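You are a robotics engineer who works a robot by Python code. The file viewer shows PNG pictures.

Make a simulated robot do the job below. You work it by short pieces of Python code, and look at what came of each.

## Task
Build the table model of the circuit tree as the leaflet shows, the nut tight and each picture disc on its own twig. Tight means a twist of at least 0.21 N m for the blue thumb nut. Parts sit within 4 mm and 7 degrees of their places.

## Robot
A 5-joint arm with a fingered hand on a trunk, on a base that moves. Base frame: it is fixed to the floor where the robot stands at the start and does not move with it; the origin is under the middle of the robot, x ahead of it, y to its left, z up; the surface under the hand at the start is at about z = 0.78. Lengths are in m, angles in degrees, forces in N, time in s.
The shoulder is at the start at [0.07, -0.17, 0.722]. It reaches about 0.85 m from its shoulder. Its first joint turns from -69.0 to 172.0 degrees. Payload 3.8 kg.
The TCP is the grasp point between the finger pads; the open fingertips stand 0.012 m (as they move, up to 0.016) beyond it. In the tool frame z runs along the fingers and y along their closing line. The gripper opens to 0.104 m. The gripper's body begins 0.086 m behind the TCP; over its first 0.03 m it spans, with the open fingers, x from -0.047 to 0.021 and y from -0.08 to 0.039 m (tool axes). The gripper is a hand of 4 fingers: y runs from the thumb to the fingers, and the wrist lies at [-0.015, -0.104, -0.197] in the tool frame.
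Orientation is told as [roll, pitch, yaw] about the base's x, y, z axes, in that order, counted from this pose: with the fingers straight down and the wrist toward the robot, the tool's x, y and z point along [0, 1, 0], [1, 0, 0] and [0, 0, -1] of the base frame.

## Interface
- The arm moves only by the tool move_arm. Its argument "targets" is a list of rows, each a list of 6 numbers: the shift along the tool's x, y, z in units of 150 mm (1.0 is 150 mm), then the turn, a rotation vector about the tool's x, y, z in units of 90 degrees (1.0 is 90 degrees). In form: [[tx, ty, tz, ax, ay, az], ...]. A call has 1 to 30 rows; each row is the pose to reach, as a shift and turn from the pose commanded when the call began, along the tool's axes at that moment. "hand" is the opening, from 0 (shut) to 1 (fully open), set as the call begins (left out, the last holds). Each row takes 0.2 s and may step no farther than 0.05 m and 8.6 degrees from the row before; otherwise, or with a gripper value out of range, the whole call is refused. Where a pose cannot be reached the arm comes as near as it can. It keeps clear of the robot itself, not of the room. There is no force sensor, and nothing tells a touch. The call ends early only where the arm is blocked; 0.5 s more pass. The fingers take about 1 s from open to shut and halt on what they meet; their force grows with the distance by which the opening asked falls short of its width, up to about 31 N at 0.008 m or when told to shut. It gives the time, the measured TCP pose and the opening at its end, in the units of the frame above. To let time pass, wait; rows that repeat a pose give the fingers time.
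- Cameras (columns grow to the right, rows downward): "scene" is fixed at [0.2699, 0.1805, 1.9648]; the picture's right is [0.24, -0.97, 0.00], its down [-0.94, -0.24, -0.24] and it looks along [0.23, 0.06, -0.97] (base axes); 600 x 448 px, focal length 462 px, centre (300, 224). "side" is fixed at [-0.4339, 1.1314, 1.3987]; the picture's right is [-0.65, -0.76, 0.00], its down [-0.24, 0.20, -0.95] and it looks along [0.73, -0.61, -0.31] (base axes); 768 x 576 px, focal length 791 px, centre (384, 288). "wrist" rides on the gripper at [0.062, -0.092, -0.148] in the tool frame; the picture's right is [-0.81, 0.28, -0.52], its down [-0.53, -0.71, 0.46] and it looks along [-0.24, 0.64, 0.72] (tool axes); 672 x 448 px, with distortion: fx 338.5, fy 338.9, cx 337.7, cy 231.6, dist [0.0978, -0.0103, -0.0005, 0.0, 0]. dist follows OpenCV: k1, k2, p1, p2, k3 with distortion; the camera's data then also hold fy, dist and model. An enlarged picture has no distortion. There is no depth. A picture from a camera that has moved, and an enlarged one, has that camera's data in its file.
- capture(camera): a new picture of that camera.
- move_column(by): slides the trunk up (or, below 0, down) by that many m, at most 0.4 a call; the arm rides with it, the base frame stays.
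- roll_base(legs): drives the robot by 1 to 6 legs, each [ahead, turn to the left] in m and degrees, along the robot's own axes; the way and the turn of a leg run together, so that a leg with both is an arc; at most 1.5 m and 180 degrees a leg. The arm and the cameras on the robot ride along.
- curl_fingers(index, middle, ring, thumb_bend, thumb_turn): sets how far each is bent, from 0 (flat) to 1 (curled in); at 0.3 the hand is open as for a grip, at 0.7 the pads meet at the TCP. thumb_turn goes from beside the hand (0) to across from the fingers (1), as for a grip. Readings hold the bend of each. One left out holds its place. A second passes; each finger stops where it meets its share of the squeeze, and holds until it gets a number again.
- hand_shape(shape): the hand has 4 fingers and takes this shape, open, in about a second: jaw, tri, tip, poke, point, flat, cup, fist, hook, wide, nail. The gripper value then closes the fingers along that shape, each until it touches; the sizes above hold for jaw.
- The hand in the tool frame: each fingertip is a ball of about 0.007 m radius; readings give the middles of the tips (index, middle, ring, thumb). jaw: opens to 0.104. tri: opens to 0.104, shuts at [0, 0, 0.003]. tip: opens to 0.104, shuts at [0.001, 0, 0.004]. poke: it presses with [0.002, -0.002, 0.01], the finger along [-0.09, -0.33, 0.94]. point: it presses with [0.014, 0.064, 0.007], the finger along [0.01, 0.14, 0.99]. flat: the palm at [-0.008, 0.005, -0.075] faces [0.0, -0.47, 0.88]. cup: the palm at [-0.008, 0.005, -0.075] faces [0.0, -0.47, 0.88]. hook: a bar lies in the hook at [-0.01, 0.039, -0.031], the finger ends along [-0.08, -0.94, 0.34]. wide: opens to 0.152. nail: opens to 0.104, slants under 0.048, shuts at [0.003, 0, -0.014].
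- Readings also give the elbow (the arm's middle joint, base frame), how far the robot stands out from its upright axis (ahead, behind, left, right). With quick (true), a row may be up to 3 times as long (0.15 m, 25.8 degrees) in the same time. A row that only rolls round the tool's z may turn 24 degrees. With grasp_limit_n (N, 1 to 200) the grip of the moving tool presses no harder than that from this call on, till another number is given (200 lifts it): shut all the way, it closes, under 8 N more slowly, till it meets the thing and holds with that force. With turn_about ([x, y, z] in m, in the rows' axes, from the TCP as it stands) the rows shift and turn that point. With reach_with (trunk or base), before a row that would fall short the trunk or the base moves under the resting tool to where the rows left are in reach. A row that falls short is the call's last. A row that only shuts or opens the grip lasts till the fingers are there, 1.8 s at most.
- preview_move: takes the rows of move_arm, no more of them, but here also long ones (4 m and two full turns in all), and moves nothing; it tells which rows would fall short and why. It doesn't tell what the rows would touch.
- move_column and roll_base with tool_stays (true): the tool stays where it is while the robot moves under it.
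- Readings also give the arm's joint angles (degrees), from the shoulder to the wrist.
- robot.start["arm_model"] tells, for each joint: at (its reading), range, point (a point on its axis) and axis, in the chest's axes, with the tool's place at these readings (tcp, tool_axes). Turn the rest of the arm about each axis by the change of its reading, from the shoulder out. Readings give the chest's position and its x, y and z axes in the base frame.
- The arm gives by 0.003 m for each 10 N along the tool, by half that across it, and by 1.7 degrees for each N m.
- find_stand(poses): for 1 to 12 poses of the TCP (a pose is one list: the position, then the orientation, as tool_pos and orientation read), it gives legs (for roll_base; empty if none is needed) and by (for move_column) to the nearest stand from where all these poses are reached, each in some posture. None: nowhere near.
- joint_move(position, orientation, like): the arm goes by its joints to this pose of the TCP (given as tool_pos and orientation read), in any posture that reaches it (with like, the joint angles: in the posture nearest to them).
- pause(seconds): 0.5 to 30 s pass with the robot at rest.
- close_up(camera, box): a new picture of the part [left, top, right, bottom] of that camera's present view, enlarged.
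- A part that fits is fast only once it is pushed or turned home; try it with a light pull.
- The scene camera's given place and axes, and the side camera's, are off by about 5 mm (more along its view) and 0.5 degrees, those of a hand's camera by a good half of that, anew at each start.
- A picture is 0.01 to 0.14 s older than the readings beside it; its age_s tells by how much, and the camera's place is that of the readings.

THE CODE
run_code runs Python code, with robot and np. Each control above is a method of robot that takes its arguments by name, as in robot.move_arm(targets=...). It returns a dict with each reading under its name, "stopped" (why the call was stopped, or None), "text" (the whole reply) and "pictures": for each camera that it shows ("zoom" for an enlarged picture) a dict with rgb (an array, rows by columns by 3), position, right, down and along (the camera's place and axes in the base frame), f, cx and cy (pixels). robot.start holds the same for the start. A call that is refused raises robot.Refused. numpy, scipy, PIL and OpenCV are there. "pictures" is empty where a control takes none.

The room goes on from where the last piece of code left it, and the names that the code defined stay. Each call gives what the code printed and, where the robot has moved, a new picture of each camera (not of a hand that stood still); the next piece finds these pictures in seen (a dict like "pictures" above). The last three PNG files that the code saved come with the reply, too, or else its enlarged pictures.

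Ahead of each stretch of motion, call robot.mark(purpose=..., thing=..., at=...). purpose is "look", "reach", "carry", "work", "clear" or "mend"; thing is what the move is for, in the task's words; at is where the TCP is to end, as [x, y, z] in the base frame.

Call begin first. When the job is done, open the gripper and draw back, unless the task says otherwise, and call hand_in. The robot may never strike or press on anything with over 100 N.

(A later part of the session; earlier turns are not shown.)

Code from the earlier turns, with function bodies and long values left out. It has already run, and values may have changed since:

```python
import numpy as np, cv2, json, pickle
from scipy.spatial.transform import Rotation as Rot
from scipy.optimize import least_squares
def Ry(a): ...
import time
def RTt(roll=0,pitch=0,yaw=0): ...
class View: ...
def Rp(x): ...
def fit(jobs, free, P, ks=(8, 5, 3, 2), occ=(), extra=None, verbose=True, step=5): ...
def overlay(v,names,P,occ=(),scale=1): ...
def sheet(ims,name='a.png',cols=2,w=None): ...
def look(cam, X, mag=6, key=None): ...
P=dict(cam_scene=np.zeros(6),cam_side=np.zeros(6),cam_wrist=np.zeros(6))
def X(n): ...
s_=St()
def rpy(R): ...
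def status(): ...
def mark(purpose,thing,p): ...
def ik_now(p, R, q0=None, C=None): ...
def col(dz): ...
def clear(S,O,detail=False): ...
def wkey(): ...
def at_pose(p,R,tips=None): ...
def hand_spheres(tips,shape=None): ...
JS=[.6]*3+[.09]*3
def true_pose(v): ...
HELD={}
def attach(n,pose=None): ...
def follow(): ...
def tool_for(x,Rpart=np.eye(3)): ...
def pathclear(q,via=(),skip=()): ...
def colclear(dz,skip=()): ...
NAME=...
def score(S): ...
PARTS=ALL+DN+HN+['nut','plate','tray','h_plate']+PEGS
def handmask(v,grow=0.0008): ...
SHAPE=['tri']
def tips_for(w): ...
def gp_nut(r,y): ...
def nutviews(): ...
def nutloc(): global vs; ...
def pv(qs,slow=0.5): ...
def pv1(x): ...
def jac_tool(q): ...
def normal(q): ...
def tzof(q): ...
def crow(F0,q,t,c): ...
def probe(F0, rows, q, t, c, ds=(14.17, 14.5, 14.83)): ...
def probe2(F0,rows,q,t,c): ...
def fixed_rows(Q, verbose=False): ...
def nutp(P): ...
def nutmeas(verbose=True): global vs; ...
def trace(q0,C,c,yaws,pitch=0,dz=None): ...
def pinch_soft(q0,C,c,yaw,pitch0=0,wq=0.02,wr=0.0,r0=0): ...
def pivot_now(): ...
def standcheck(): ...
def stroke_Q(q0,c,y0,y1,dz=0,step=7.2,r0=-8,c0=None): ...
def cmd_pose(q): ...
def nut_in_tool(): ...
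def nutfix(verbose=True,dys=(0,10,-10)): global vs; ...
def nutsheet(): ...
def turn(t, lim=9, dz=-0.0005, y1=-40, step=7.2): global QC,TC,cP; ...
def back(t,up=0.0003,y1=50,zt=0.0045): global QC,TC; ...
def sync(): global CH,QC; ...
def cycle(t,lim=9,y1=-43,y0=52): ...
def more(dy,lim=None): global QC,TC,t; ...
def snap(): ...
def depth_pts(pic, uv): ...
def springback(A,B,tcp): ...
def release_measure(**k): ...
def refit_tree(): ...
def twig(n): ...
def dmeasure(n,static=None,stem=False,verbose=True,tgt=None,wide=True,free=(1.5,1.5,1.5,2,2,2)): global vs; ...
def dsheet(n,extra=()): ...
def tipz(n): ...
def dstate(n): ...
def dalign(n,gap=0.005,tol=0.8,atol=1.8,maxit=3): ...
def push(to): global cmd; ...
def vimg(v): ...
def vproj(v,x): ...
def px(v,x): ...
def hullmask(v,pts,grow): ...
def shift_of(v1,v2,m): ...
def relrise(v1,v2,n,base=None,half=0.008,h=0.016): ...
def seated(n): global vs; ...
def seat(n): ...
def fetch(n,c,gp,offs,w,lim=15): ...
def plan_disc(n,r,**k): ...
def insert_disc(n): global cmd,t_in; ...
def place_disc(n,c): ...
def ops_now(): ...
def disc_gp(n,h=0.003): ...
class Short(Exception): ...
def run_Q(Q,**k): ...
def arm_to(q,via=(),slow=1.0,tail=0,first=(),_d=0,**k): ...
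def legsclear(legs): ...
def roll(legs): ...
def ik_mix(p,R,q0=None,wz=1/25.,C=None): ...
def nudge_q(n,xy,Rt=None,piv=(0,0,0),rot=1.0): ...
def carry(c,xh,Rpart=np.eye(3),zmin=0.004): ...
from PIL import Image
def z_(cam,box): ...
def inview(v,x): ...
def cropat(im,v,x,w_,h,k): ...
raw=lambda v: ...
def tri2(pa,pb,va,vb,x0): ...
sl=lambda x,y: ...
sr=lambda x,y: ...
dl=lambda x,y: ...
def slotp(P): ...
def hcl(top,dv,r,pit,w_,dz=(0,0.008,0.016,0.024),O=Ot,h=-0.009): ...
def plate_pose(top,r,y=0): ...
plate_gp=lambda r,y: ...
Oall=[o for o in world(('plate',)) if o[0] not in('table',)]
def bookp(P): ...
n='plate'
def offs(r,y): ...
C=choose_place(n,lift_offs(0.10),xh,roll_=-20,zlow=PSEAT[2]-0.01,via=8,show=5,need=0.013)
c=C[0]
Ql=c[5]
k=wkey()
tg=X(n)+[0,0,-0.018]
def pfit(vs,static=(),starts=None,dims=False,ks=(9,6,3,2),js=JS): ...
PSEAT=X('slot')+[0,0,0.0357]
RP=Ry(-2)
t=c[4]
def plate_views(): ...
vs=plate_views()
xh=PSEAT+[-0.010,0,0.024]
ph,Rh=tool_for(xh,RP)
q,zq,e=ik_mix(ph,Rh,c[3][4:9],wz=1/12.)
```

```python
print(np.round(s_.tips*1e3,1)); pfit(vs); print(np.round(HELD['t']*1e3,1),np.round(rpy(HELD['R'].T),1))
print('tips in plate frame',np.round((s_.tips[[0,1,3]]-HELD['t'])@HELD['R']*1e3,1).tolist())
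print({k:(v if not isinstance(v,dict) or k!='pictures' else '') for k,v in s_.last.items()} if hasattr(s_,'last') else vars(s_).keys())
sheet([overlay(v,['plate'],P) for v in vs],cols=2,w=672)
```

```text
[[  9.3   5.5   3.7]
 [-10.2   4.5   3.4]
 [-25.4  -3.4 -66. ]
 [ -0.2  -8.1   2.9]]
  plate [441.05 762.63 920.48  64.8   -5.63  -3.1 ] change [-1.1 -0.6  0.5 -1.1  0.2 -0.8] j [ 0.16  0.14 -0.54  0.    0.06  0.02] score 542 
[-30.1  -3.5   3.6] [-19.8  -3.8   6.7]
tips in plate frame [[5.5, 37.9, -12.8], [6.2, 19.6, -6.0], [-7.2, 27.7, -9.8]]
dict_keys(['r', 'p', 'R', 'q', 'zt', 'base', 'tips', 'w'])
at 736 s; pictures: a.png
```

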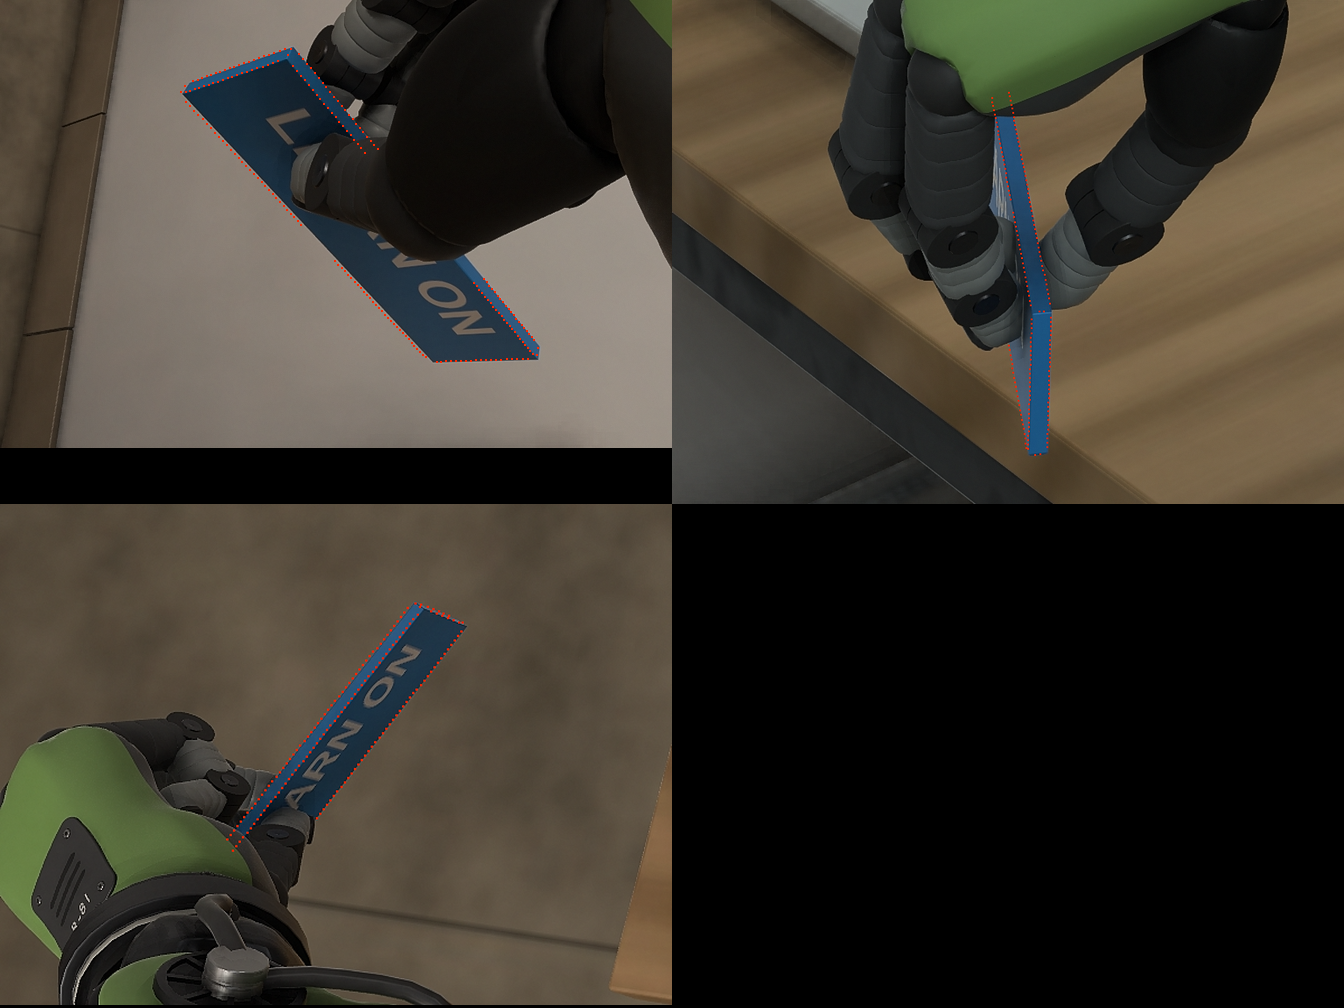

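```python
vs=plate_views(); pfit(vs); print(np.round(HELD['t']*1e3,1),np.round(rpy(HELD['R'].T),1))
for tilt in(0,-2,-3,-4):
    RP=Ry(tilt); xs=X('slot')+RP@[0,0,0.0357]; ph,Rh=tool_for(xs,RP)
    cl=lambda tips:{k:v[0] for k,v in clear(np.vstack([at_pose(ph+[0,0,z],Rh,tips) for z in(0,0.008,0.016,0.024)]),Oall,True).items()}
    q,zq,e=ik_now(ph,Rh,c[3][4:9]); q2,zq2,e2=ik_mix(ph+[0,0,0.02],Rh,c[3][4:9],wz=1/25.)
    print(tilt,np.round(rpy(Rh),1),cl(s_.tips),'open',cl(tips_for(0.008)),'\n   exact',np.round(q,1),'z %+.1f'%((zq-ph[2])*1e3),round(e,2),'mix',np.round(q2,1),'z %+.1f'%((zq2-ph[2])*1e3),round(e2,2))
sheet([overlay(v,['plate'],P) for v in vs[:2]],cols=2,w=672)
```

```text
plate [441.03 762.65 920.49  64.79  -5.62  -3.11] change [-0.  0.  0. -0.  0. -0.] j [ 0.17  0.17 -0.56  0.    0.05  0.02] score 539 
[-30.1  -3.6   3.5] [-19.8  -3.8   6.7]
0 [-19.8  -3.8   6.7] {'stand': 0.0051, 'purple': 0.007, 'blue': 0.0083, 's1': 0.0093, 'long': 0.01} open {'stand': 0.0073, 'purple': 0.0045, 'blue': 0.0083, 's1': 0.0069, 'root': 0.0099, 'long': 0.0067} 
   exact [ 22.9  48.3  37.9 -58.8  49.3] z -64.3 0.0 mix [ 21.8  49.1  41.6 -62.5  49.7] z -50.6 1.05
-2 [-20.1  -5.8   6.7] {'stand': 0.0053, 'purple': 0.0109, 'blue': 0.0115} open {'stand': 0.0073, 'purple': 0.0067, 'blue': 0.0115, 's1': 0.0095, 'long': 0.0092} 
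   exact [ 19.2  49.3  44.2 -61.9  52. ] z -53.2 0.0 mix [ 18.4  50.1  47.3 -65.   52.3] z -40.1 0.91
-3 [-20.2  -6.8   6.8] {'stand': 0.0054} open {'stand': 0.0073, 'purple': 0.0078, 's1': 0.0108, 'long': 0.0104} 
   exact [ 17.6  49.8  47.2 -63.5  53.3] z -46.7 0.0 mix [ 16.9  50.6  49.9 -66.3  53.4] z -34.4 0.82
-4 [-20.3  -7.8   6.8] {'stand': 0.0055} open {'stand': 0.0073, 'purple': 0.0089, 'long': 0.0117} 
   exact [ 16.   50.5  50.1 -65.   54.4] z -39.6 0.0 mix [ 15.5  51.2  52.4 -67.4  54.6] z -28.3 0.73
at 736 s; pictures: a.png
```

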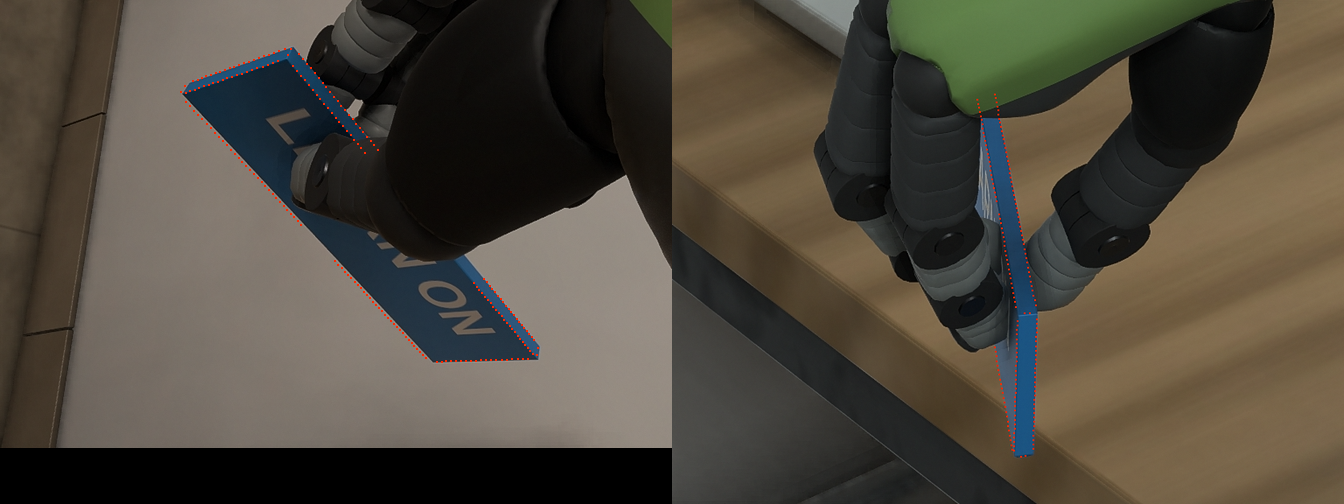

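```python
from PIL import ImageDraw
tp=true_pose(vs[0]); Sx=at_pose(tp[0],tp[1])
def drawS(v,S,k=1.5):
    im=Image.fromarray(v.rgb); im=Image.fromarray(np.clip((np.array(im)/255.)**0.6*255,0,255).astype(np.uint8)).resize((int(im.width*k),int(im.height*k)),Image.BICUBIC); d=ImageDraw.Draw(im)
    for i,s in enumerate(S[:48]):
        p=px(v,s[:3])[0]; r=v.f*s[3]/np.linalg.norm(s[:3]-v.p); colr=['red','yellow','cyan','lime'][i//12]
        d.ellipse([(p[0]+.5-r)*k,(p[1]+.5-r)*k,(p[0]+.5+r)*k,(p[1]+.5+r)*k],outline=colr)
    return im
sv=look('side',tp[0]+[0,0,0.04],6); sc_v=look('scene',tp[0]+[0,0,0.04],6)
a=drawS(sv,Sx); b=drawS(sc_v,Sx,1.92)
sheet([a.crop((200,0,950,864)),b.crop((200,0,950,860))],cols=2,w=750)
print(np.round(hand_spheres(s_.tips)[24:36]*1e3,1).tolist())
```

```text
[[-32.0, 31.0, -76.0, 10.5], [-31.0, 28.1, -66.5, 10.2], [-30.0, 25.2, -57.0, 10.0], [-29.0, 22.3, -47.4, 9.8], [-28.0, 19.4, -37.9, 9.5], [-28.0, 19.4, -37.9, 9.5], [-26.8, 11.8, -41.0, 9.2], [-25.6, 4.1, -44.1, 8.8], [-24.4, -3.5, -47.2, 8.5], [-24.4, -3.5, -47.2, 8.5], [-24.9, -3.5, -56.6, 7.8], [-25.4, -3.4, -66.0, 7.2]]
at 736 s; pictures: a.png
```

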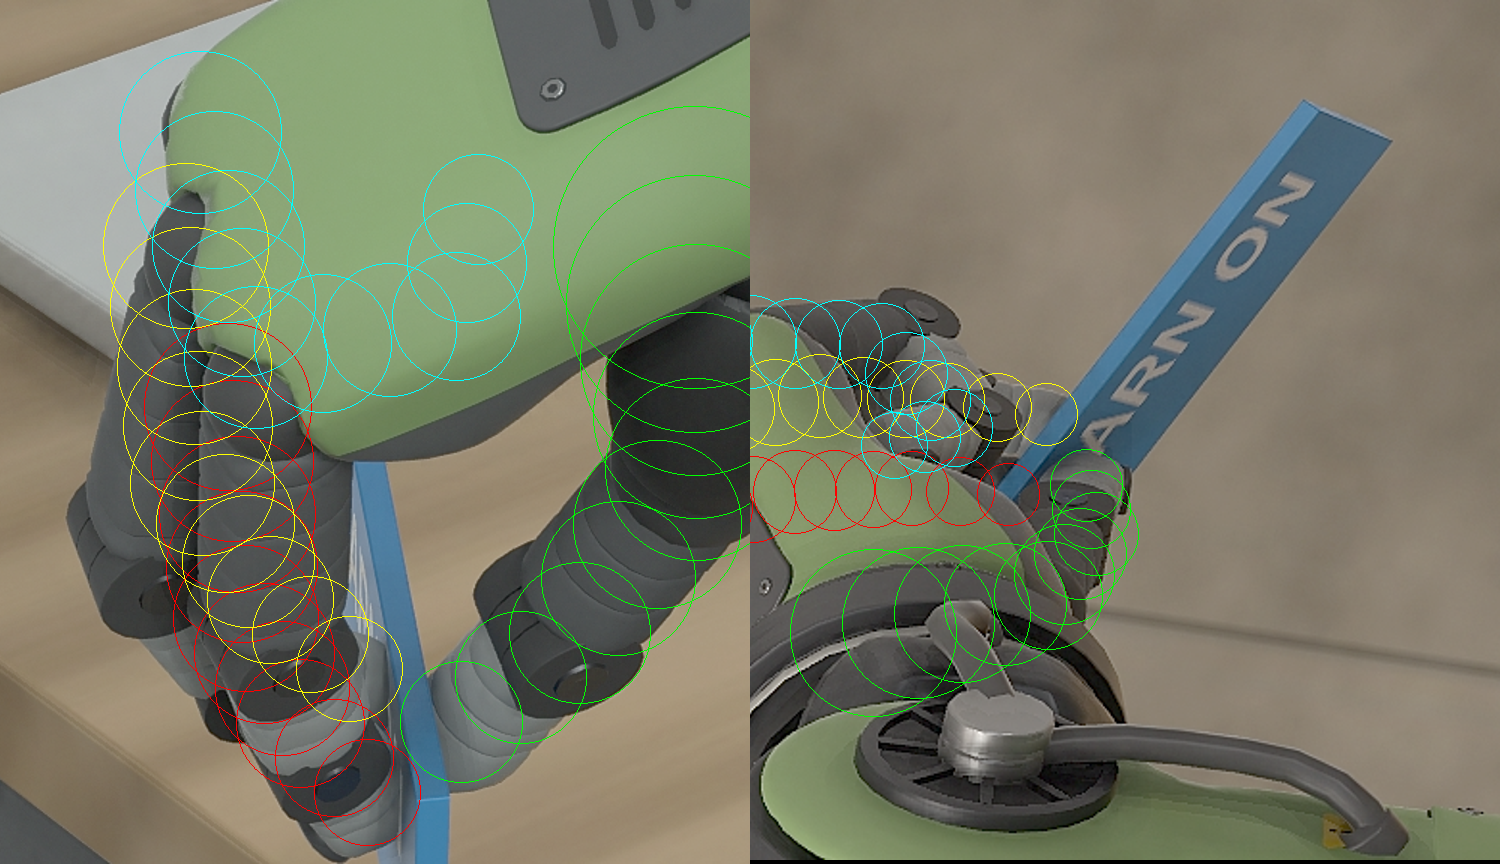

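```python
Ls=lambda x,y:np.array([(x+200)/1.5-.5,y/1.5-.5]); Rs=lambda x,y:np.array([(x-750+200)/1.92-.5,y/1.92-.5])
for nm,a_,b_ in[('midPIP',Ls(128,560),Rs(908,335)),('midDIP',Ls(250,690),Rs(975,425)),('thumbIP',Ls(555,630),Rs(1080,520))]:
    x,e=tri2(a_,b_,sv,sc_v,tp[0]); print(nm,np.round((x*1e-3-tp[0])@tp[1]*1e3,1),round(e,1))
print(np.round(hand_spheres(s_.tips)[[4,8,16,20,40,44]]*1e3,1).tolist())
wv=View('wrist',robot.close_up(camera='wrist',box=[300,160,450,310])['pictures']['zoom'],vs[0].key)
up=lambda v,k:Image.fromarray(np.clip((v.rgb/255.)**0.6*255,0,255).astype(np.uint8)).resize((int(v.rgb.shape[1]*k),int(v.rgb.shape[0]*k)),Image.BICUBIC)
sheet([up(sv,1.5).crop((200,0,950,864)),up(sc_v,3.84).crop((400,300,1150,1164))],cols=2,w=750)
```

```text
midPIP [-19.9  31.8  -9.8] 6.6
midDIP [-4.8 17.7 -0.5] 7.4
thumbIP [ -0.9 -17.3 -12.5] 1.7
[[9.7, 26.1, -33.8, 9.5], [9.5, 16.2, -11.9, 8.5], [-11.1, 28.2, -34.7, 9.5], [-10.6, 16.5, -11.5, 8.5], [-0.1, -30.0, -42.8, 12.0], [-0.2, -20.5, -12.2, 9.5]]
at 736 s; pictures: a.png
```

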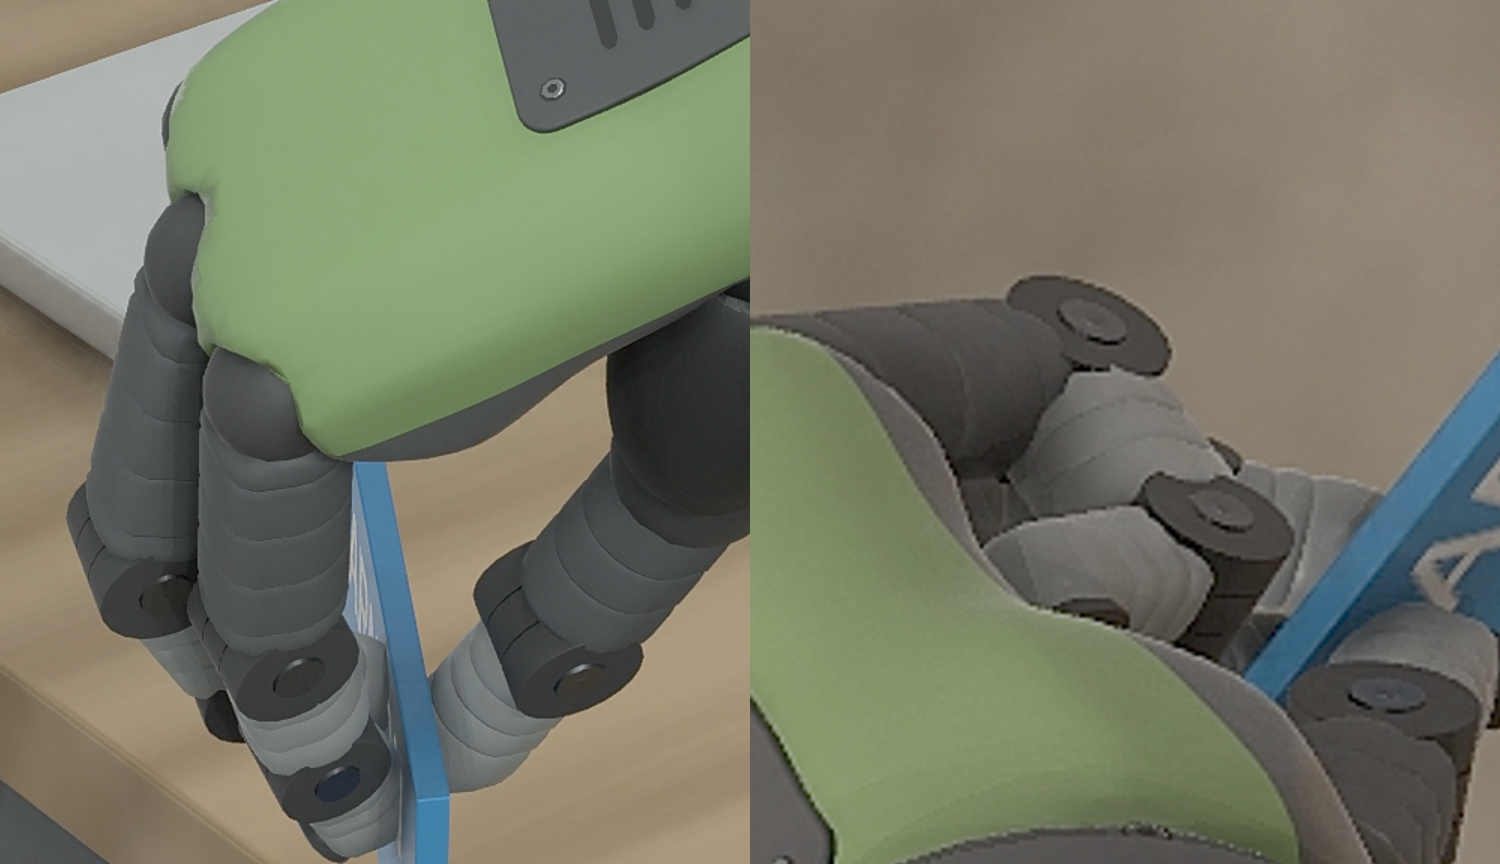

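```python
def onplane(v,pix,x):
    s=least_squares(lambda a:px(v,tp[0]+tp[1]@np.array([x,a[0],a[1]])*1e-3)[0]-pix,[20,-30]); return np.r_[x,s.x]
Rs2=lambda x,y:np.array([(x-750+400)/3.84-.5,(y+300)/3.84-.5])
J={}
for nm,v,p_,x in[('idxMCP',sv,Ls(255,405),10),('idxPIPcap',sv,Ls(298,676),19),('idxDIPcap',sv,Ls(340,784),17),('midMCP',sv,Ls(192,255),-12),('midPIPcap',sv,Ls(160,598),-1),('midDIPcap',sv,Ls(245,712),-2),('ringPIPcap',sc_v,Rs2(1090,320),-39),('ringDIPcap',sc_v,Rs2(1218,510),-36)]:
    J[nm]=onplane(v,p_,x); print(nm,np.round(J[nm],1))
```

```text
idxMCP [ 10.   30.9 -73.9]
idxPIPcap [ 19.   21.3 -33.5]
idxDIPcap [17.  12.2 -8.8]
midMCP [-12.   35.1 -76.3]
midPIPcap [ -1.   33.6 -25.9]
midDIPcap [-2.  19.5 -0.5]
ringPIPcap [-39.   14.6 -39.6]
ringDIPcap [-36.  -11.1 -56.2]
at 736 s; pictures: none, as the robot has not moved
```

```python
_hs0=hand_spheres
def hand_spheres(tips,shape=None):
    S=_hs0(tips); tips=np.array(tips)
    if SHAPE[0]!='tri': return S
    o=tips[1,1]-0.005; M=np.array([-0.012,0.035,-0.076]); A=np.array([-0.011,0.0336+0.55*o,-0.026-0.1*o]); B=np.array([-0.011,0.0195+0.88*o,-0.0015-0.12*o])
    E=[[*(M+(A-M)*t),0.0102] for t in(0.25,0.5,0.75)]+[[*(A+[dx,0,0]),0.0105] for dx in(-0.0045,0.0045)]+[[*((A+B)/2),0.009]]+[[*(B+[dx,0,0]),0.0088] for dx in(-0.004,0.004)]
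    return np.vstack([S,E])
for tilt in(0,-2,-3,-4,-5):
    RP=Ry(tilt); xs=X('slot')+RP@[0,0,0.0357]; ph,Rh=tool_for(xs,RP)
    cl=lambda tips:clear(np.vstack([at_pose(ph+[0,0,z],Rh,tips) for z in(0,0.008,0.016,0.024)]),Oall,True)
    N=len(hand_spheres(s_.tips)); f=lambda d:{k:(v[0],v[1]%N) for k,v in d.items()}
    print(tilt,f(cl(s_.tips)),'\n    open',f(cl(tips_for(0.006))))
```

```text
0 {'stand': (0.0051, 11), 'purple': (0.005, 63), 'blue': (0.0083, 12), 's1': (0.0093, 25), 'root': (0.0078, 64), 'long': (0.0062, 64)} 
    open {'stand': (0.0068, 11), 'purple': (0.0024, 63), 'blue': (0.0083, 12), 's1': (0.0069, 27), 'root': (0.0052, 67), 'long': (0.0052, 67)}
-2 {'stand': (0.0053, 11), 'purple': (0.0075, 64), 'blue': (0.0115, 12), 'root': (0.0094, 65), 'long': (0.0071, 64)} 
    open {'stand': (0.0068, 11), 'purple': (0.0049, 63), 'blue': (0.0115, 12), 's1': (0.0095, 27), 'root': (0.0063, 67), 'long': (0.0063, 67)}
-3 {'stand': (0.0054, 11), 'purple': (0.0079, 64), 'root': (0.0103, 65), 'long': (0.0076, 64)} 
    open {'stand': (0.0069, 11), 'purple': (0.0057, 64), 's1': (0.0108, 27), 'root': (0.0069, 67), 'long': (0.0068, 64)}
-4 {'stand': (0.0055, 11), 'purple': (0.0083, 64), 'root': (0.0114, 65), 'long': (0.0082, 64)} 
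    open {'stand': (0.0069, 11), 'purple': (0.0064, 64), 'root': (0.0075, 67), 'long': (0.0072, 64)}
-5 {'stand': (0.0055, 11), 'purple': (0.0089, 64), 'long': (0.0088, 64)} 
    open {'stand': (0.0069, 11), 'purple': (0.0072, 64), 'root': (0.0081, 67), 'long': (0.0076, 64)}
at 736 s; pictures: none, as the robot has not moved
```

```python
RP=Ry(-2); xh=X('slot')+RP@[0,0,0.0357]+[-0.008,0,0.027]; ph,Rh=tool_for(xh,RP)
q,zq,e=ik_now(ph,Rh,c[3][4:9]); dz=ph[2]-zq; print(np.round(q,1),dz,e)
zt0=s_.zt; s_.zt+=dz; cl=pathclear(q); s_.zt=zt0; print(cl)
assert cl[0]>0.011
col(dz); follow()
q,zq,e=ik_mix(ph,Rh,q,wz=1/6.); print(np.round(q,1),zq-ph[2],e,pathclear(q))
arm_to(q,slow=0.7); follow(); status()
vs=plate_views(); pfit(vs,static=['slot','root']); print(np.round(HELD['t']*1e3,1),np.round(rpy(HELD['R'].T),1))
def pstate():
    Rn=Rp(P['plate']); E=[(X('plate')+Rn@[0,s*0.06,-0.0357]-X('slot')-[0,s*0.06,0])*1e3 for s in(1,-1)]
    print('  bottom ends vs slot floor: left',np.round(E[0],1),'right',np.round(E[1],1),'ypr',np.round(P['plate'][3:],1)); return np.array(E)
E=pstate()
sheet([overlay(v,['plate','slot'],P) for v in vs],cols=2,w=672)
```

```text
[ 17.5  48.8  46.4 -63.   53.4] 0.08602225937986263 2.220446049250313e-13
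(0.0118, 'long', 2635)
[ 16.9  48.9  47.3 -63.4  53.8] -0.0004631178755906129 0.11271627527230575 (0.012, 'purple', 2655)
t 741.1 tcp [724.7 554.3 849.6] rpy [-20.   -6.    6.8] base [-0.044  0.303 81.15 ] zt 1.3129 q [ 17.   49.   47.1 -63.2  53.7] w 0.0 | fk err [-0.6  0.6 -0.7] [ 0.06 -0.04 -0.02]
  plate [722.9  524.42 854.67   0.06  -3.39   0.28] change [-1.  -0.2 -1.5  0.  -1.2  0.2] j [-0.37  0.09 -0.45  0.05  0.06 -0.01] score 1314 
[-29.9  -3.4   4.2] [-20.1  -2.4   6.7]
  bottom ends vs slot floor: left [-7.7  1.  26. ] right [-7.5  1.  25.4] ypr [ 0.1 -3.4  0.3]
at 741 s; pictures: scene, wrist, side, a.png
```

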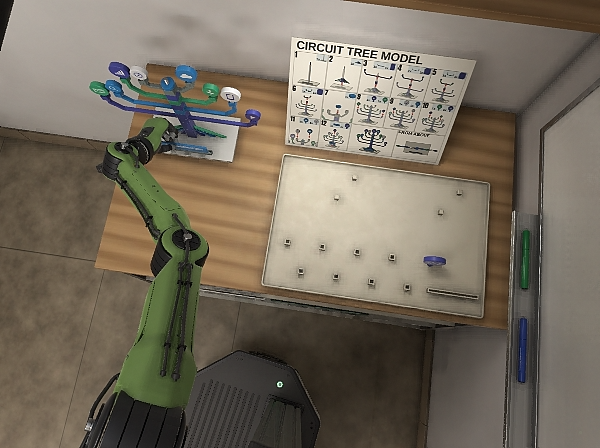

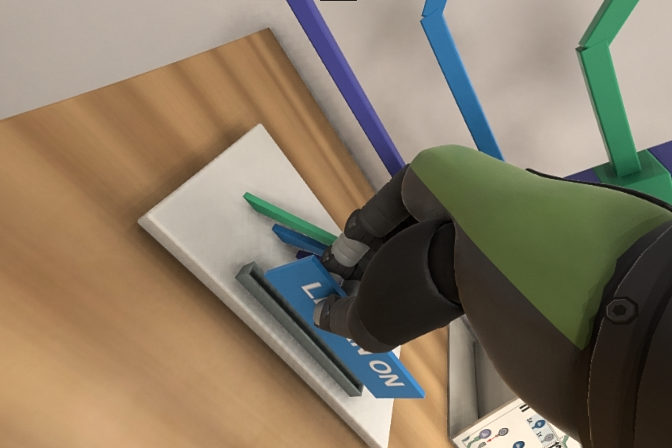

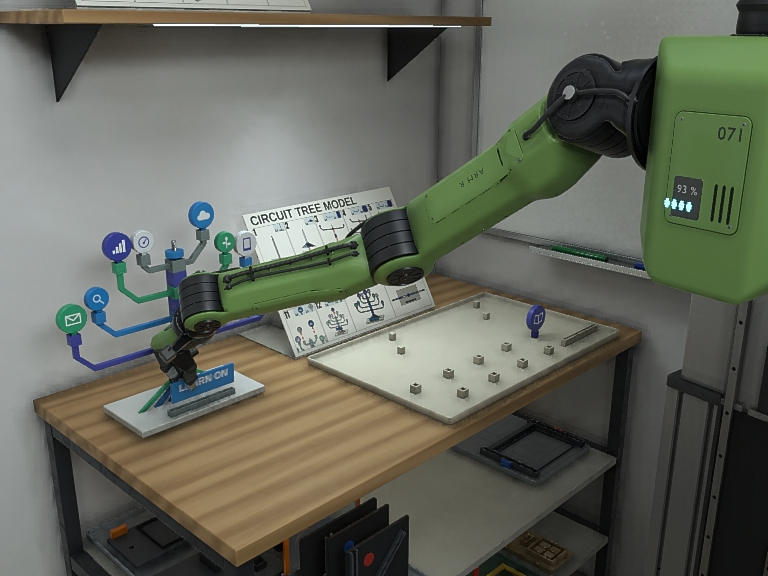

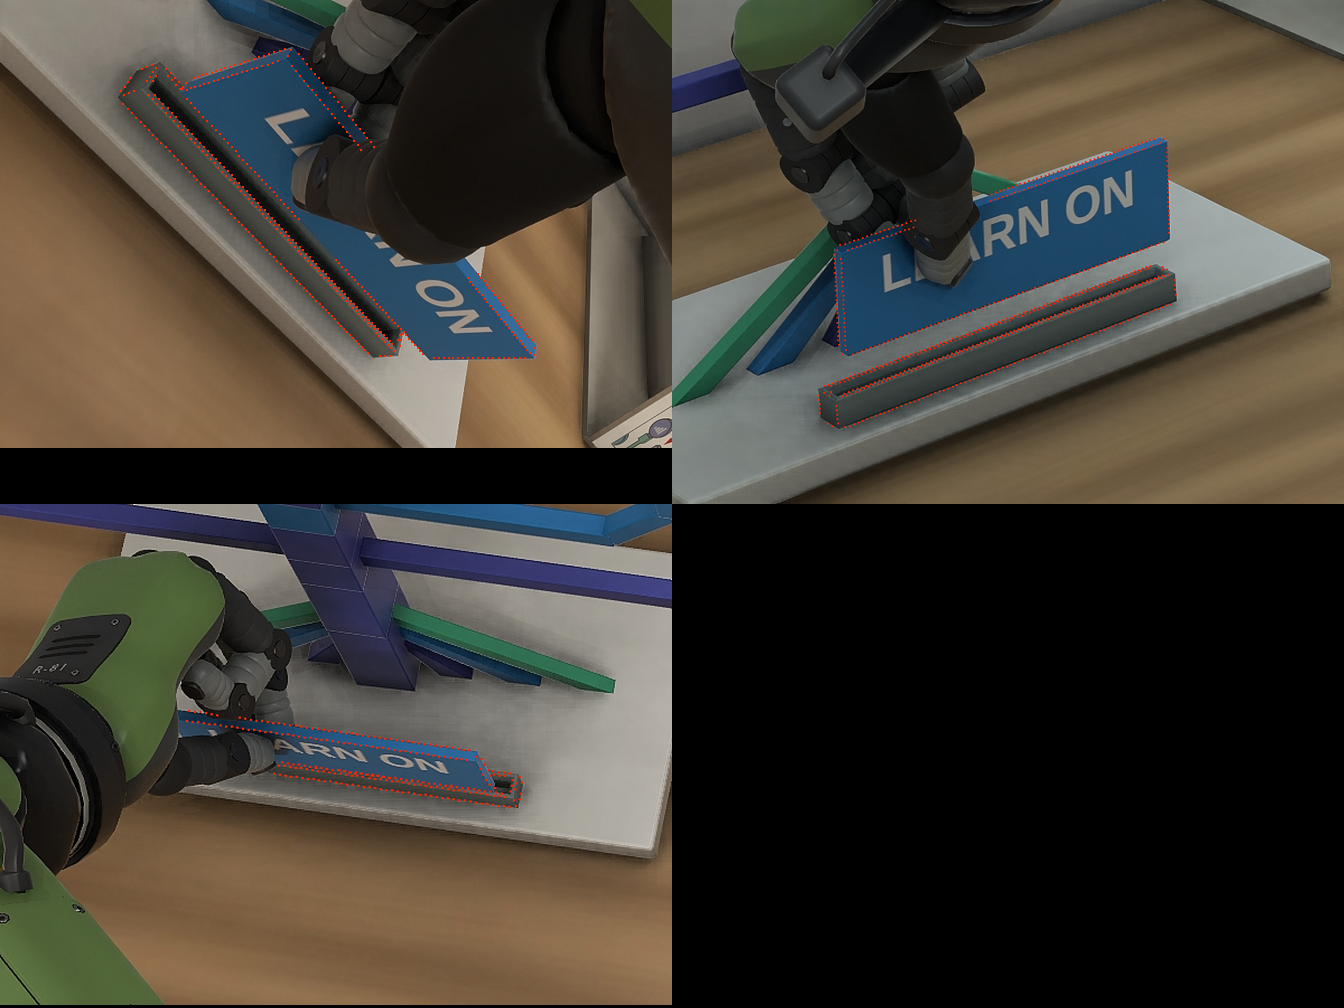

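```python
piv=np.array([0,0,-0.0357])
q,dz=nudge_q(n,X('slot')[:2]*1e3+[0.3,0],Ry(-3.0),piv=piv,rot=0.9)
g=E[:,2].min()*1e-3+dz-0.0105; print('gap after',g)
assert g>0.002
arm_to(q,slow=0.3); follow()
vs=plate_views(); pfit(vs,static=['slot','root']); E=pstate(); print(colclear(-E[:,2].min()*1e-3)[0])
sheet([overlay(v,['plate','slot'],P) for v in vs[:2]]+[raw(vs[2])],cols=2,w=672)
```

```text
nudge [ 8.12 -0.88] dz 3.7 dq [ 2.34  0.25 -3.21  1.4  -1.95] rot left 0.1 (0.0048, 'purple')
gap after 0.018560698405224632
  plate [733.85 522.61 858.32   0.27   3.9   -0.29] change [ 1.9 -0.8 -1.4  0.1  6.9 -0.2] j [-0.42  0.39  0.58 -0.06  0.07  0.05] score 1221 
  bottom ends vs slot floor: left [-1.5 -1.2 29.1] right [-0.9 -1.2 29.7] ypr [ 0.3  3.9 -0.3]
{'stand': (0.0056, 502), 'purple': (0.008, 75), 'blue': (0.0115, 23), 'root': (0.0108, 556), 'long': (0.0081, 155)}
at 742 s; pictures: scene, wrist, side, a.png
```

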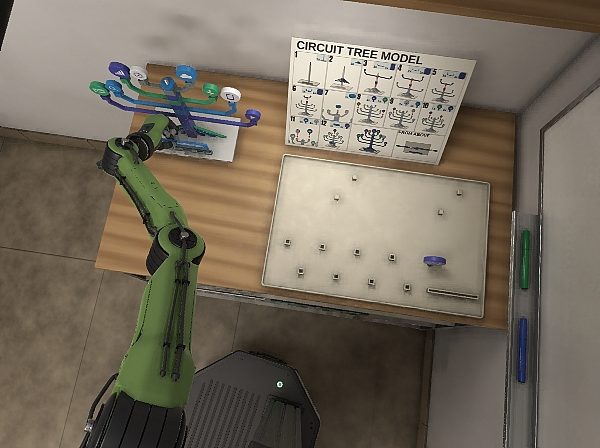

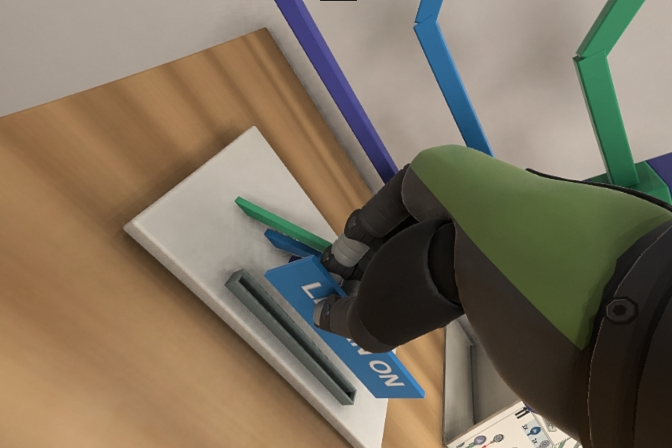

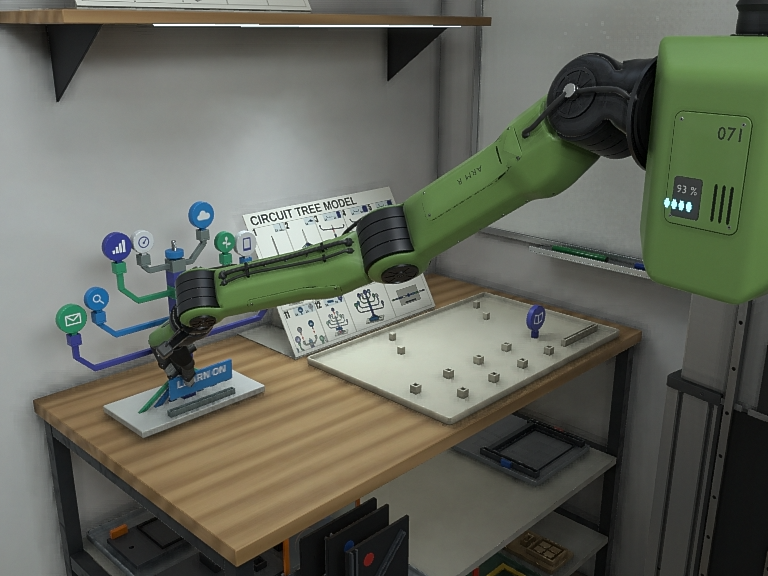

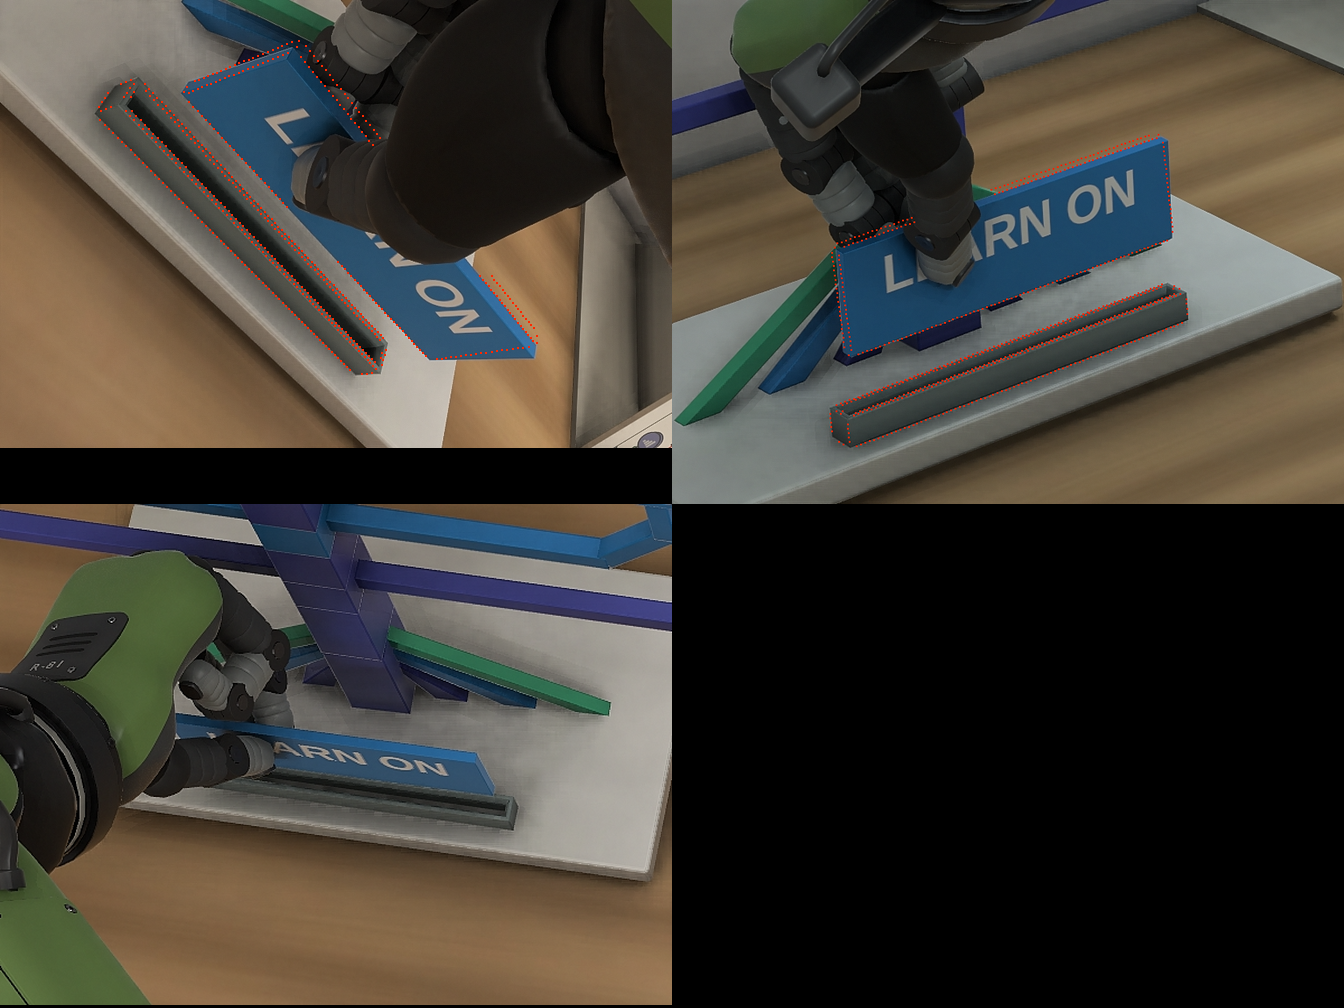

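```python
HELD['t']=np.array([-29.9,-3.4,4.2])*1e-3; HELD['R']=RTt(-20.1,-2.4,6.7).T
def pmeasure(take=True,held=True,static=['slot','root']):
    global vs
    if take: vs=plate_views()
    k=vs[0].key; best=None; JW=[1.5]*3+[.1]*3
    for d in([0,0,0],[2,0,0],[-2,0,0],[0,2,0],[0,-2,0],[0,0,2],[0,0,-2]):
        P['j_'+k]=np.r_[d,0,0,0.]; sc=score(fit([(vs[0],static)],{'j_'+k:JW},P,ks=(6,4,2),occ=PARTS,verbose=False,step=5))
        if best is None or sc>best[0]: best=(sc,P['j_'+k].copy())
    j0=best[1]; P['j_'+k]=j0.copy(); tp=true_pose(vs[0])
    if held: R=tp[1]@HELD['R']; e=Rot.from_matrix(R).as_euler('xyz',degrees=True); P['plate']=np.r_[(tp[0]+tp[1]@HELD['t'])*1e3,e[2],e[1],e[0]]
    x0=P['plate'].copy(); best=None
    for d in([0]*6,[0,0,0,0,-2.5,0],[0,0,0,0,2.5,0],[1,0,0,0,0,0],[-1,0,0,0,0,0],[0,0,1,0,0,0],[0,0,-1,0,0,0],[0,1,0,0,0,0],[0,-1,0,0,0,0]):
        P['plate']=x0+d; P['j_'+k]=j0.copy()
        sc=score(fit([(v,['plate',*static]) for v in vs],{'plate':[2,2,2,2,3,2],'j_'+k:JW},P,ks=(5,3,2),occ=PARTS,verbose=False,step=4))
        if best is None or sc>best[0]: best=(sc,P['plate'].copy(),P['j_'+k].copy())
    P['plate'],P['j_'+k]=best[1:]; print('  plate',np.round(P['plate'],2),'vs hand',np.round(P['plate']-x0,1),'j',np.round(P['j_'+k],2),'score %.0f'%best[0])
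    if held: attach('plate',true_pose(vs[0]))
    return pstate()
E=pmeasure(False); print(colclear(-E[:,2].min()*1e-3)[0])
sheet([overlay(v,['plate','slot'],P) for v in vs],cols=2,w=672)
```

```text
plate [729.78 523.42 858.44   0.15  -2.84  -0.33] vs hand [-0.1 -1.2  0.3  0.1  0.1 -0.1] j [-0.62  0.2   0.96 -0.    0.09  0.07] score 1470
  bottom ends vs slot floor: left [-1.2 -0.4 29.1] right [-0.9 -0.4 29.8] ypr [ 0.1 -2.8 -0.3]
{'stand': (0.0058, 502), 'purple': (0.0081, 75), 'blue': (0.0117, 23), 'root': (0.0111, 556), 'long': (0.0082, 155)}
at 742 s; pictures: a.png
```

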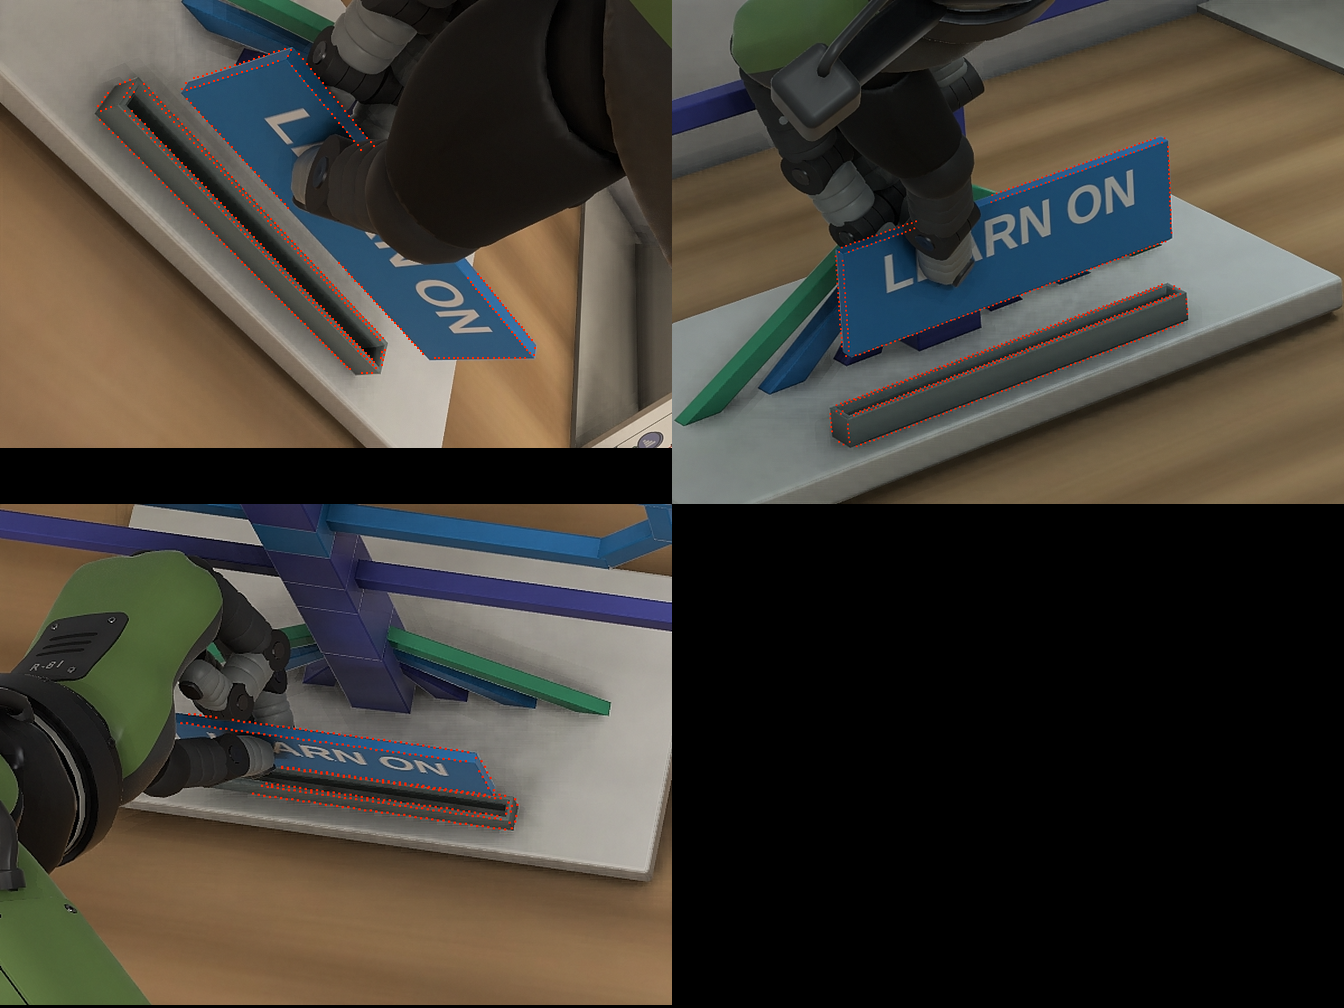

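```python
q,dz=nudge_q(n,X('slot')[:2]*1e3+[0.4,0],Ry(-2.7),piv=piv,rot=0.5)
assert run_Q([s_.q,q,q]); follow()
col(0.0135-E[:,2].min()*1e-3-dz); follow()
E=pmeasure(); print(colclear(-E[:,2].min()*1e-3)[0])
sheet([overlay(v,['plate','slot'],P) for v in vs],cols=2,w=672)
```

```text
nudge [1.54 0.3 ] dz 0.2 dq [ 0.52  0.   -0.77  0.45 -0.23] rot left 0.0 (0.0041, 'purple')
  plate [729.9  524.14 845.55  -0.81  -2.16  -2.26] vs hand [-0.3  1.1  0.9 -0.5  0.7 -2.2] j [-0.28  0.95  0.84 -0.05  0.02  0.05] score 1090
  bottom ends vs slot floor: left [-0.5 -1.  14.2] right [-2.3 -0.8 18.9] ypr [-0.8 -2.2 -2.3]
{'stand': (0.0075, 262), 'purple': (0.0093, 73), 'root': (0.0104, 316), 'long': (0.007, 75)}
at 743 s; pictures: scene, wrist, side, a.png
```

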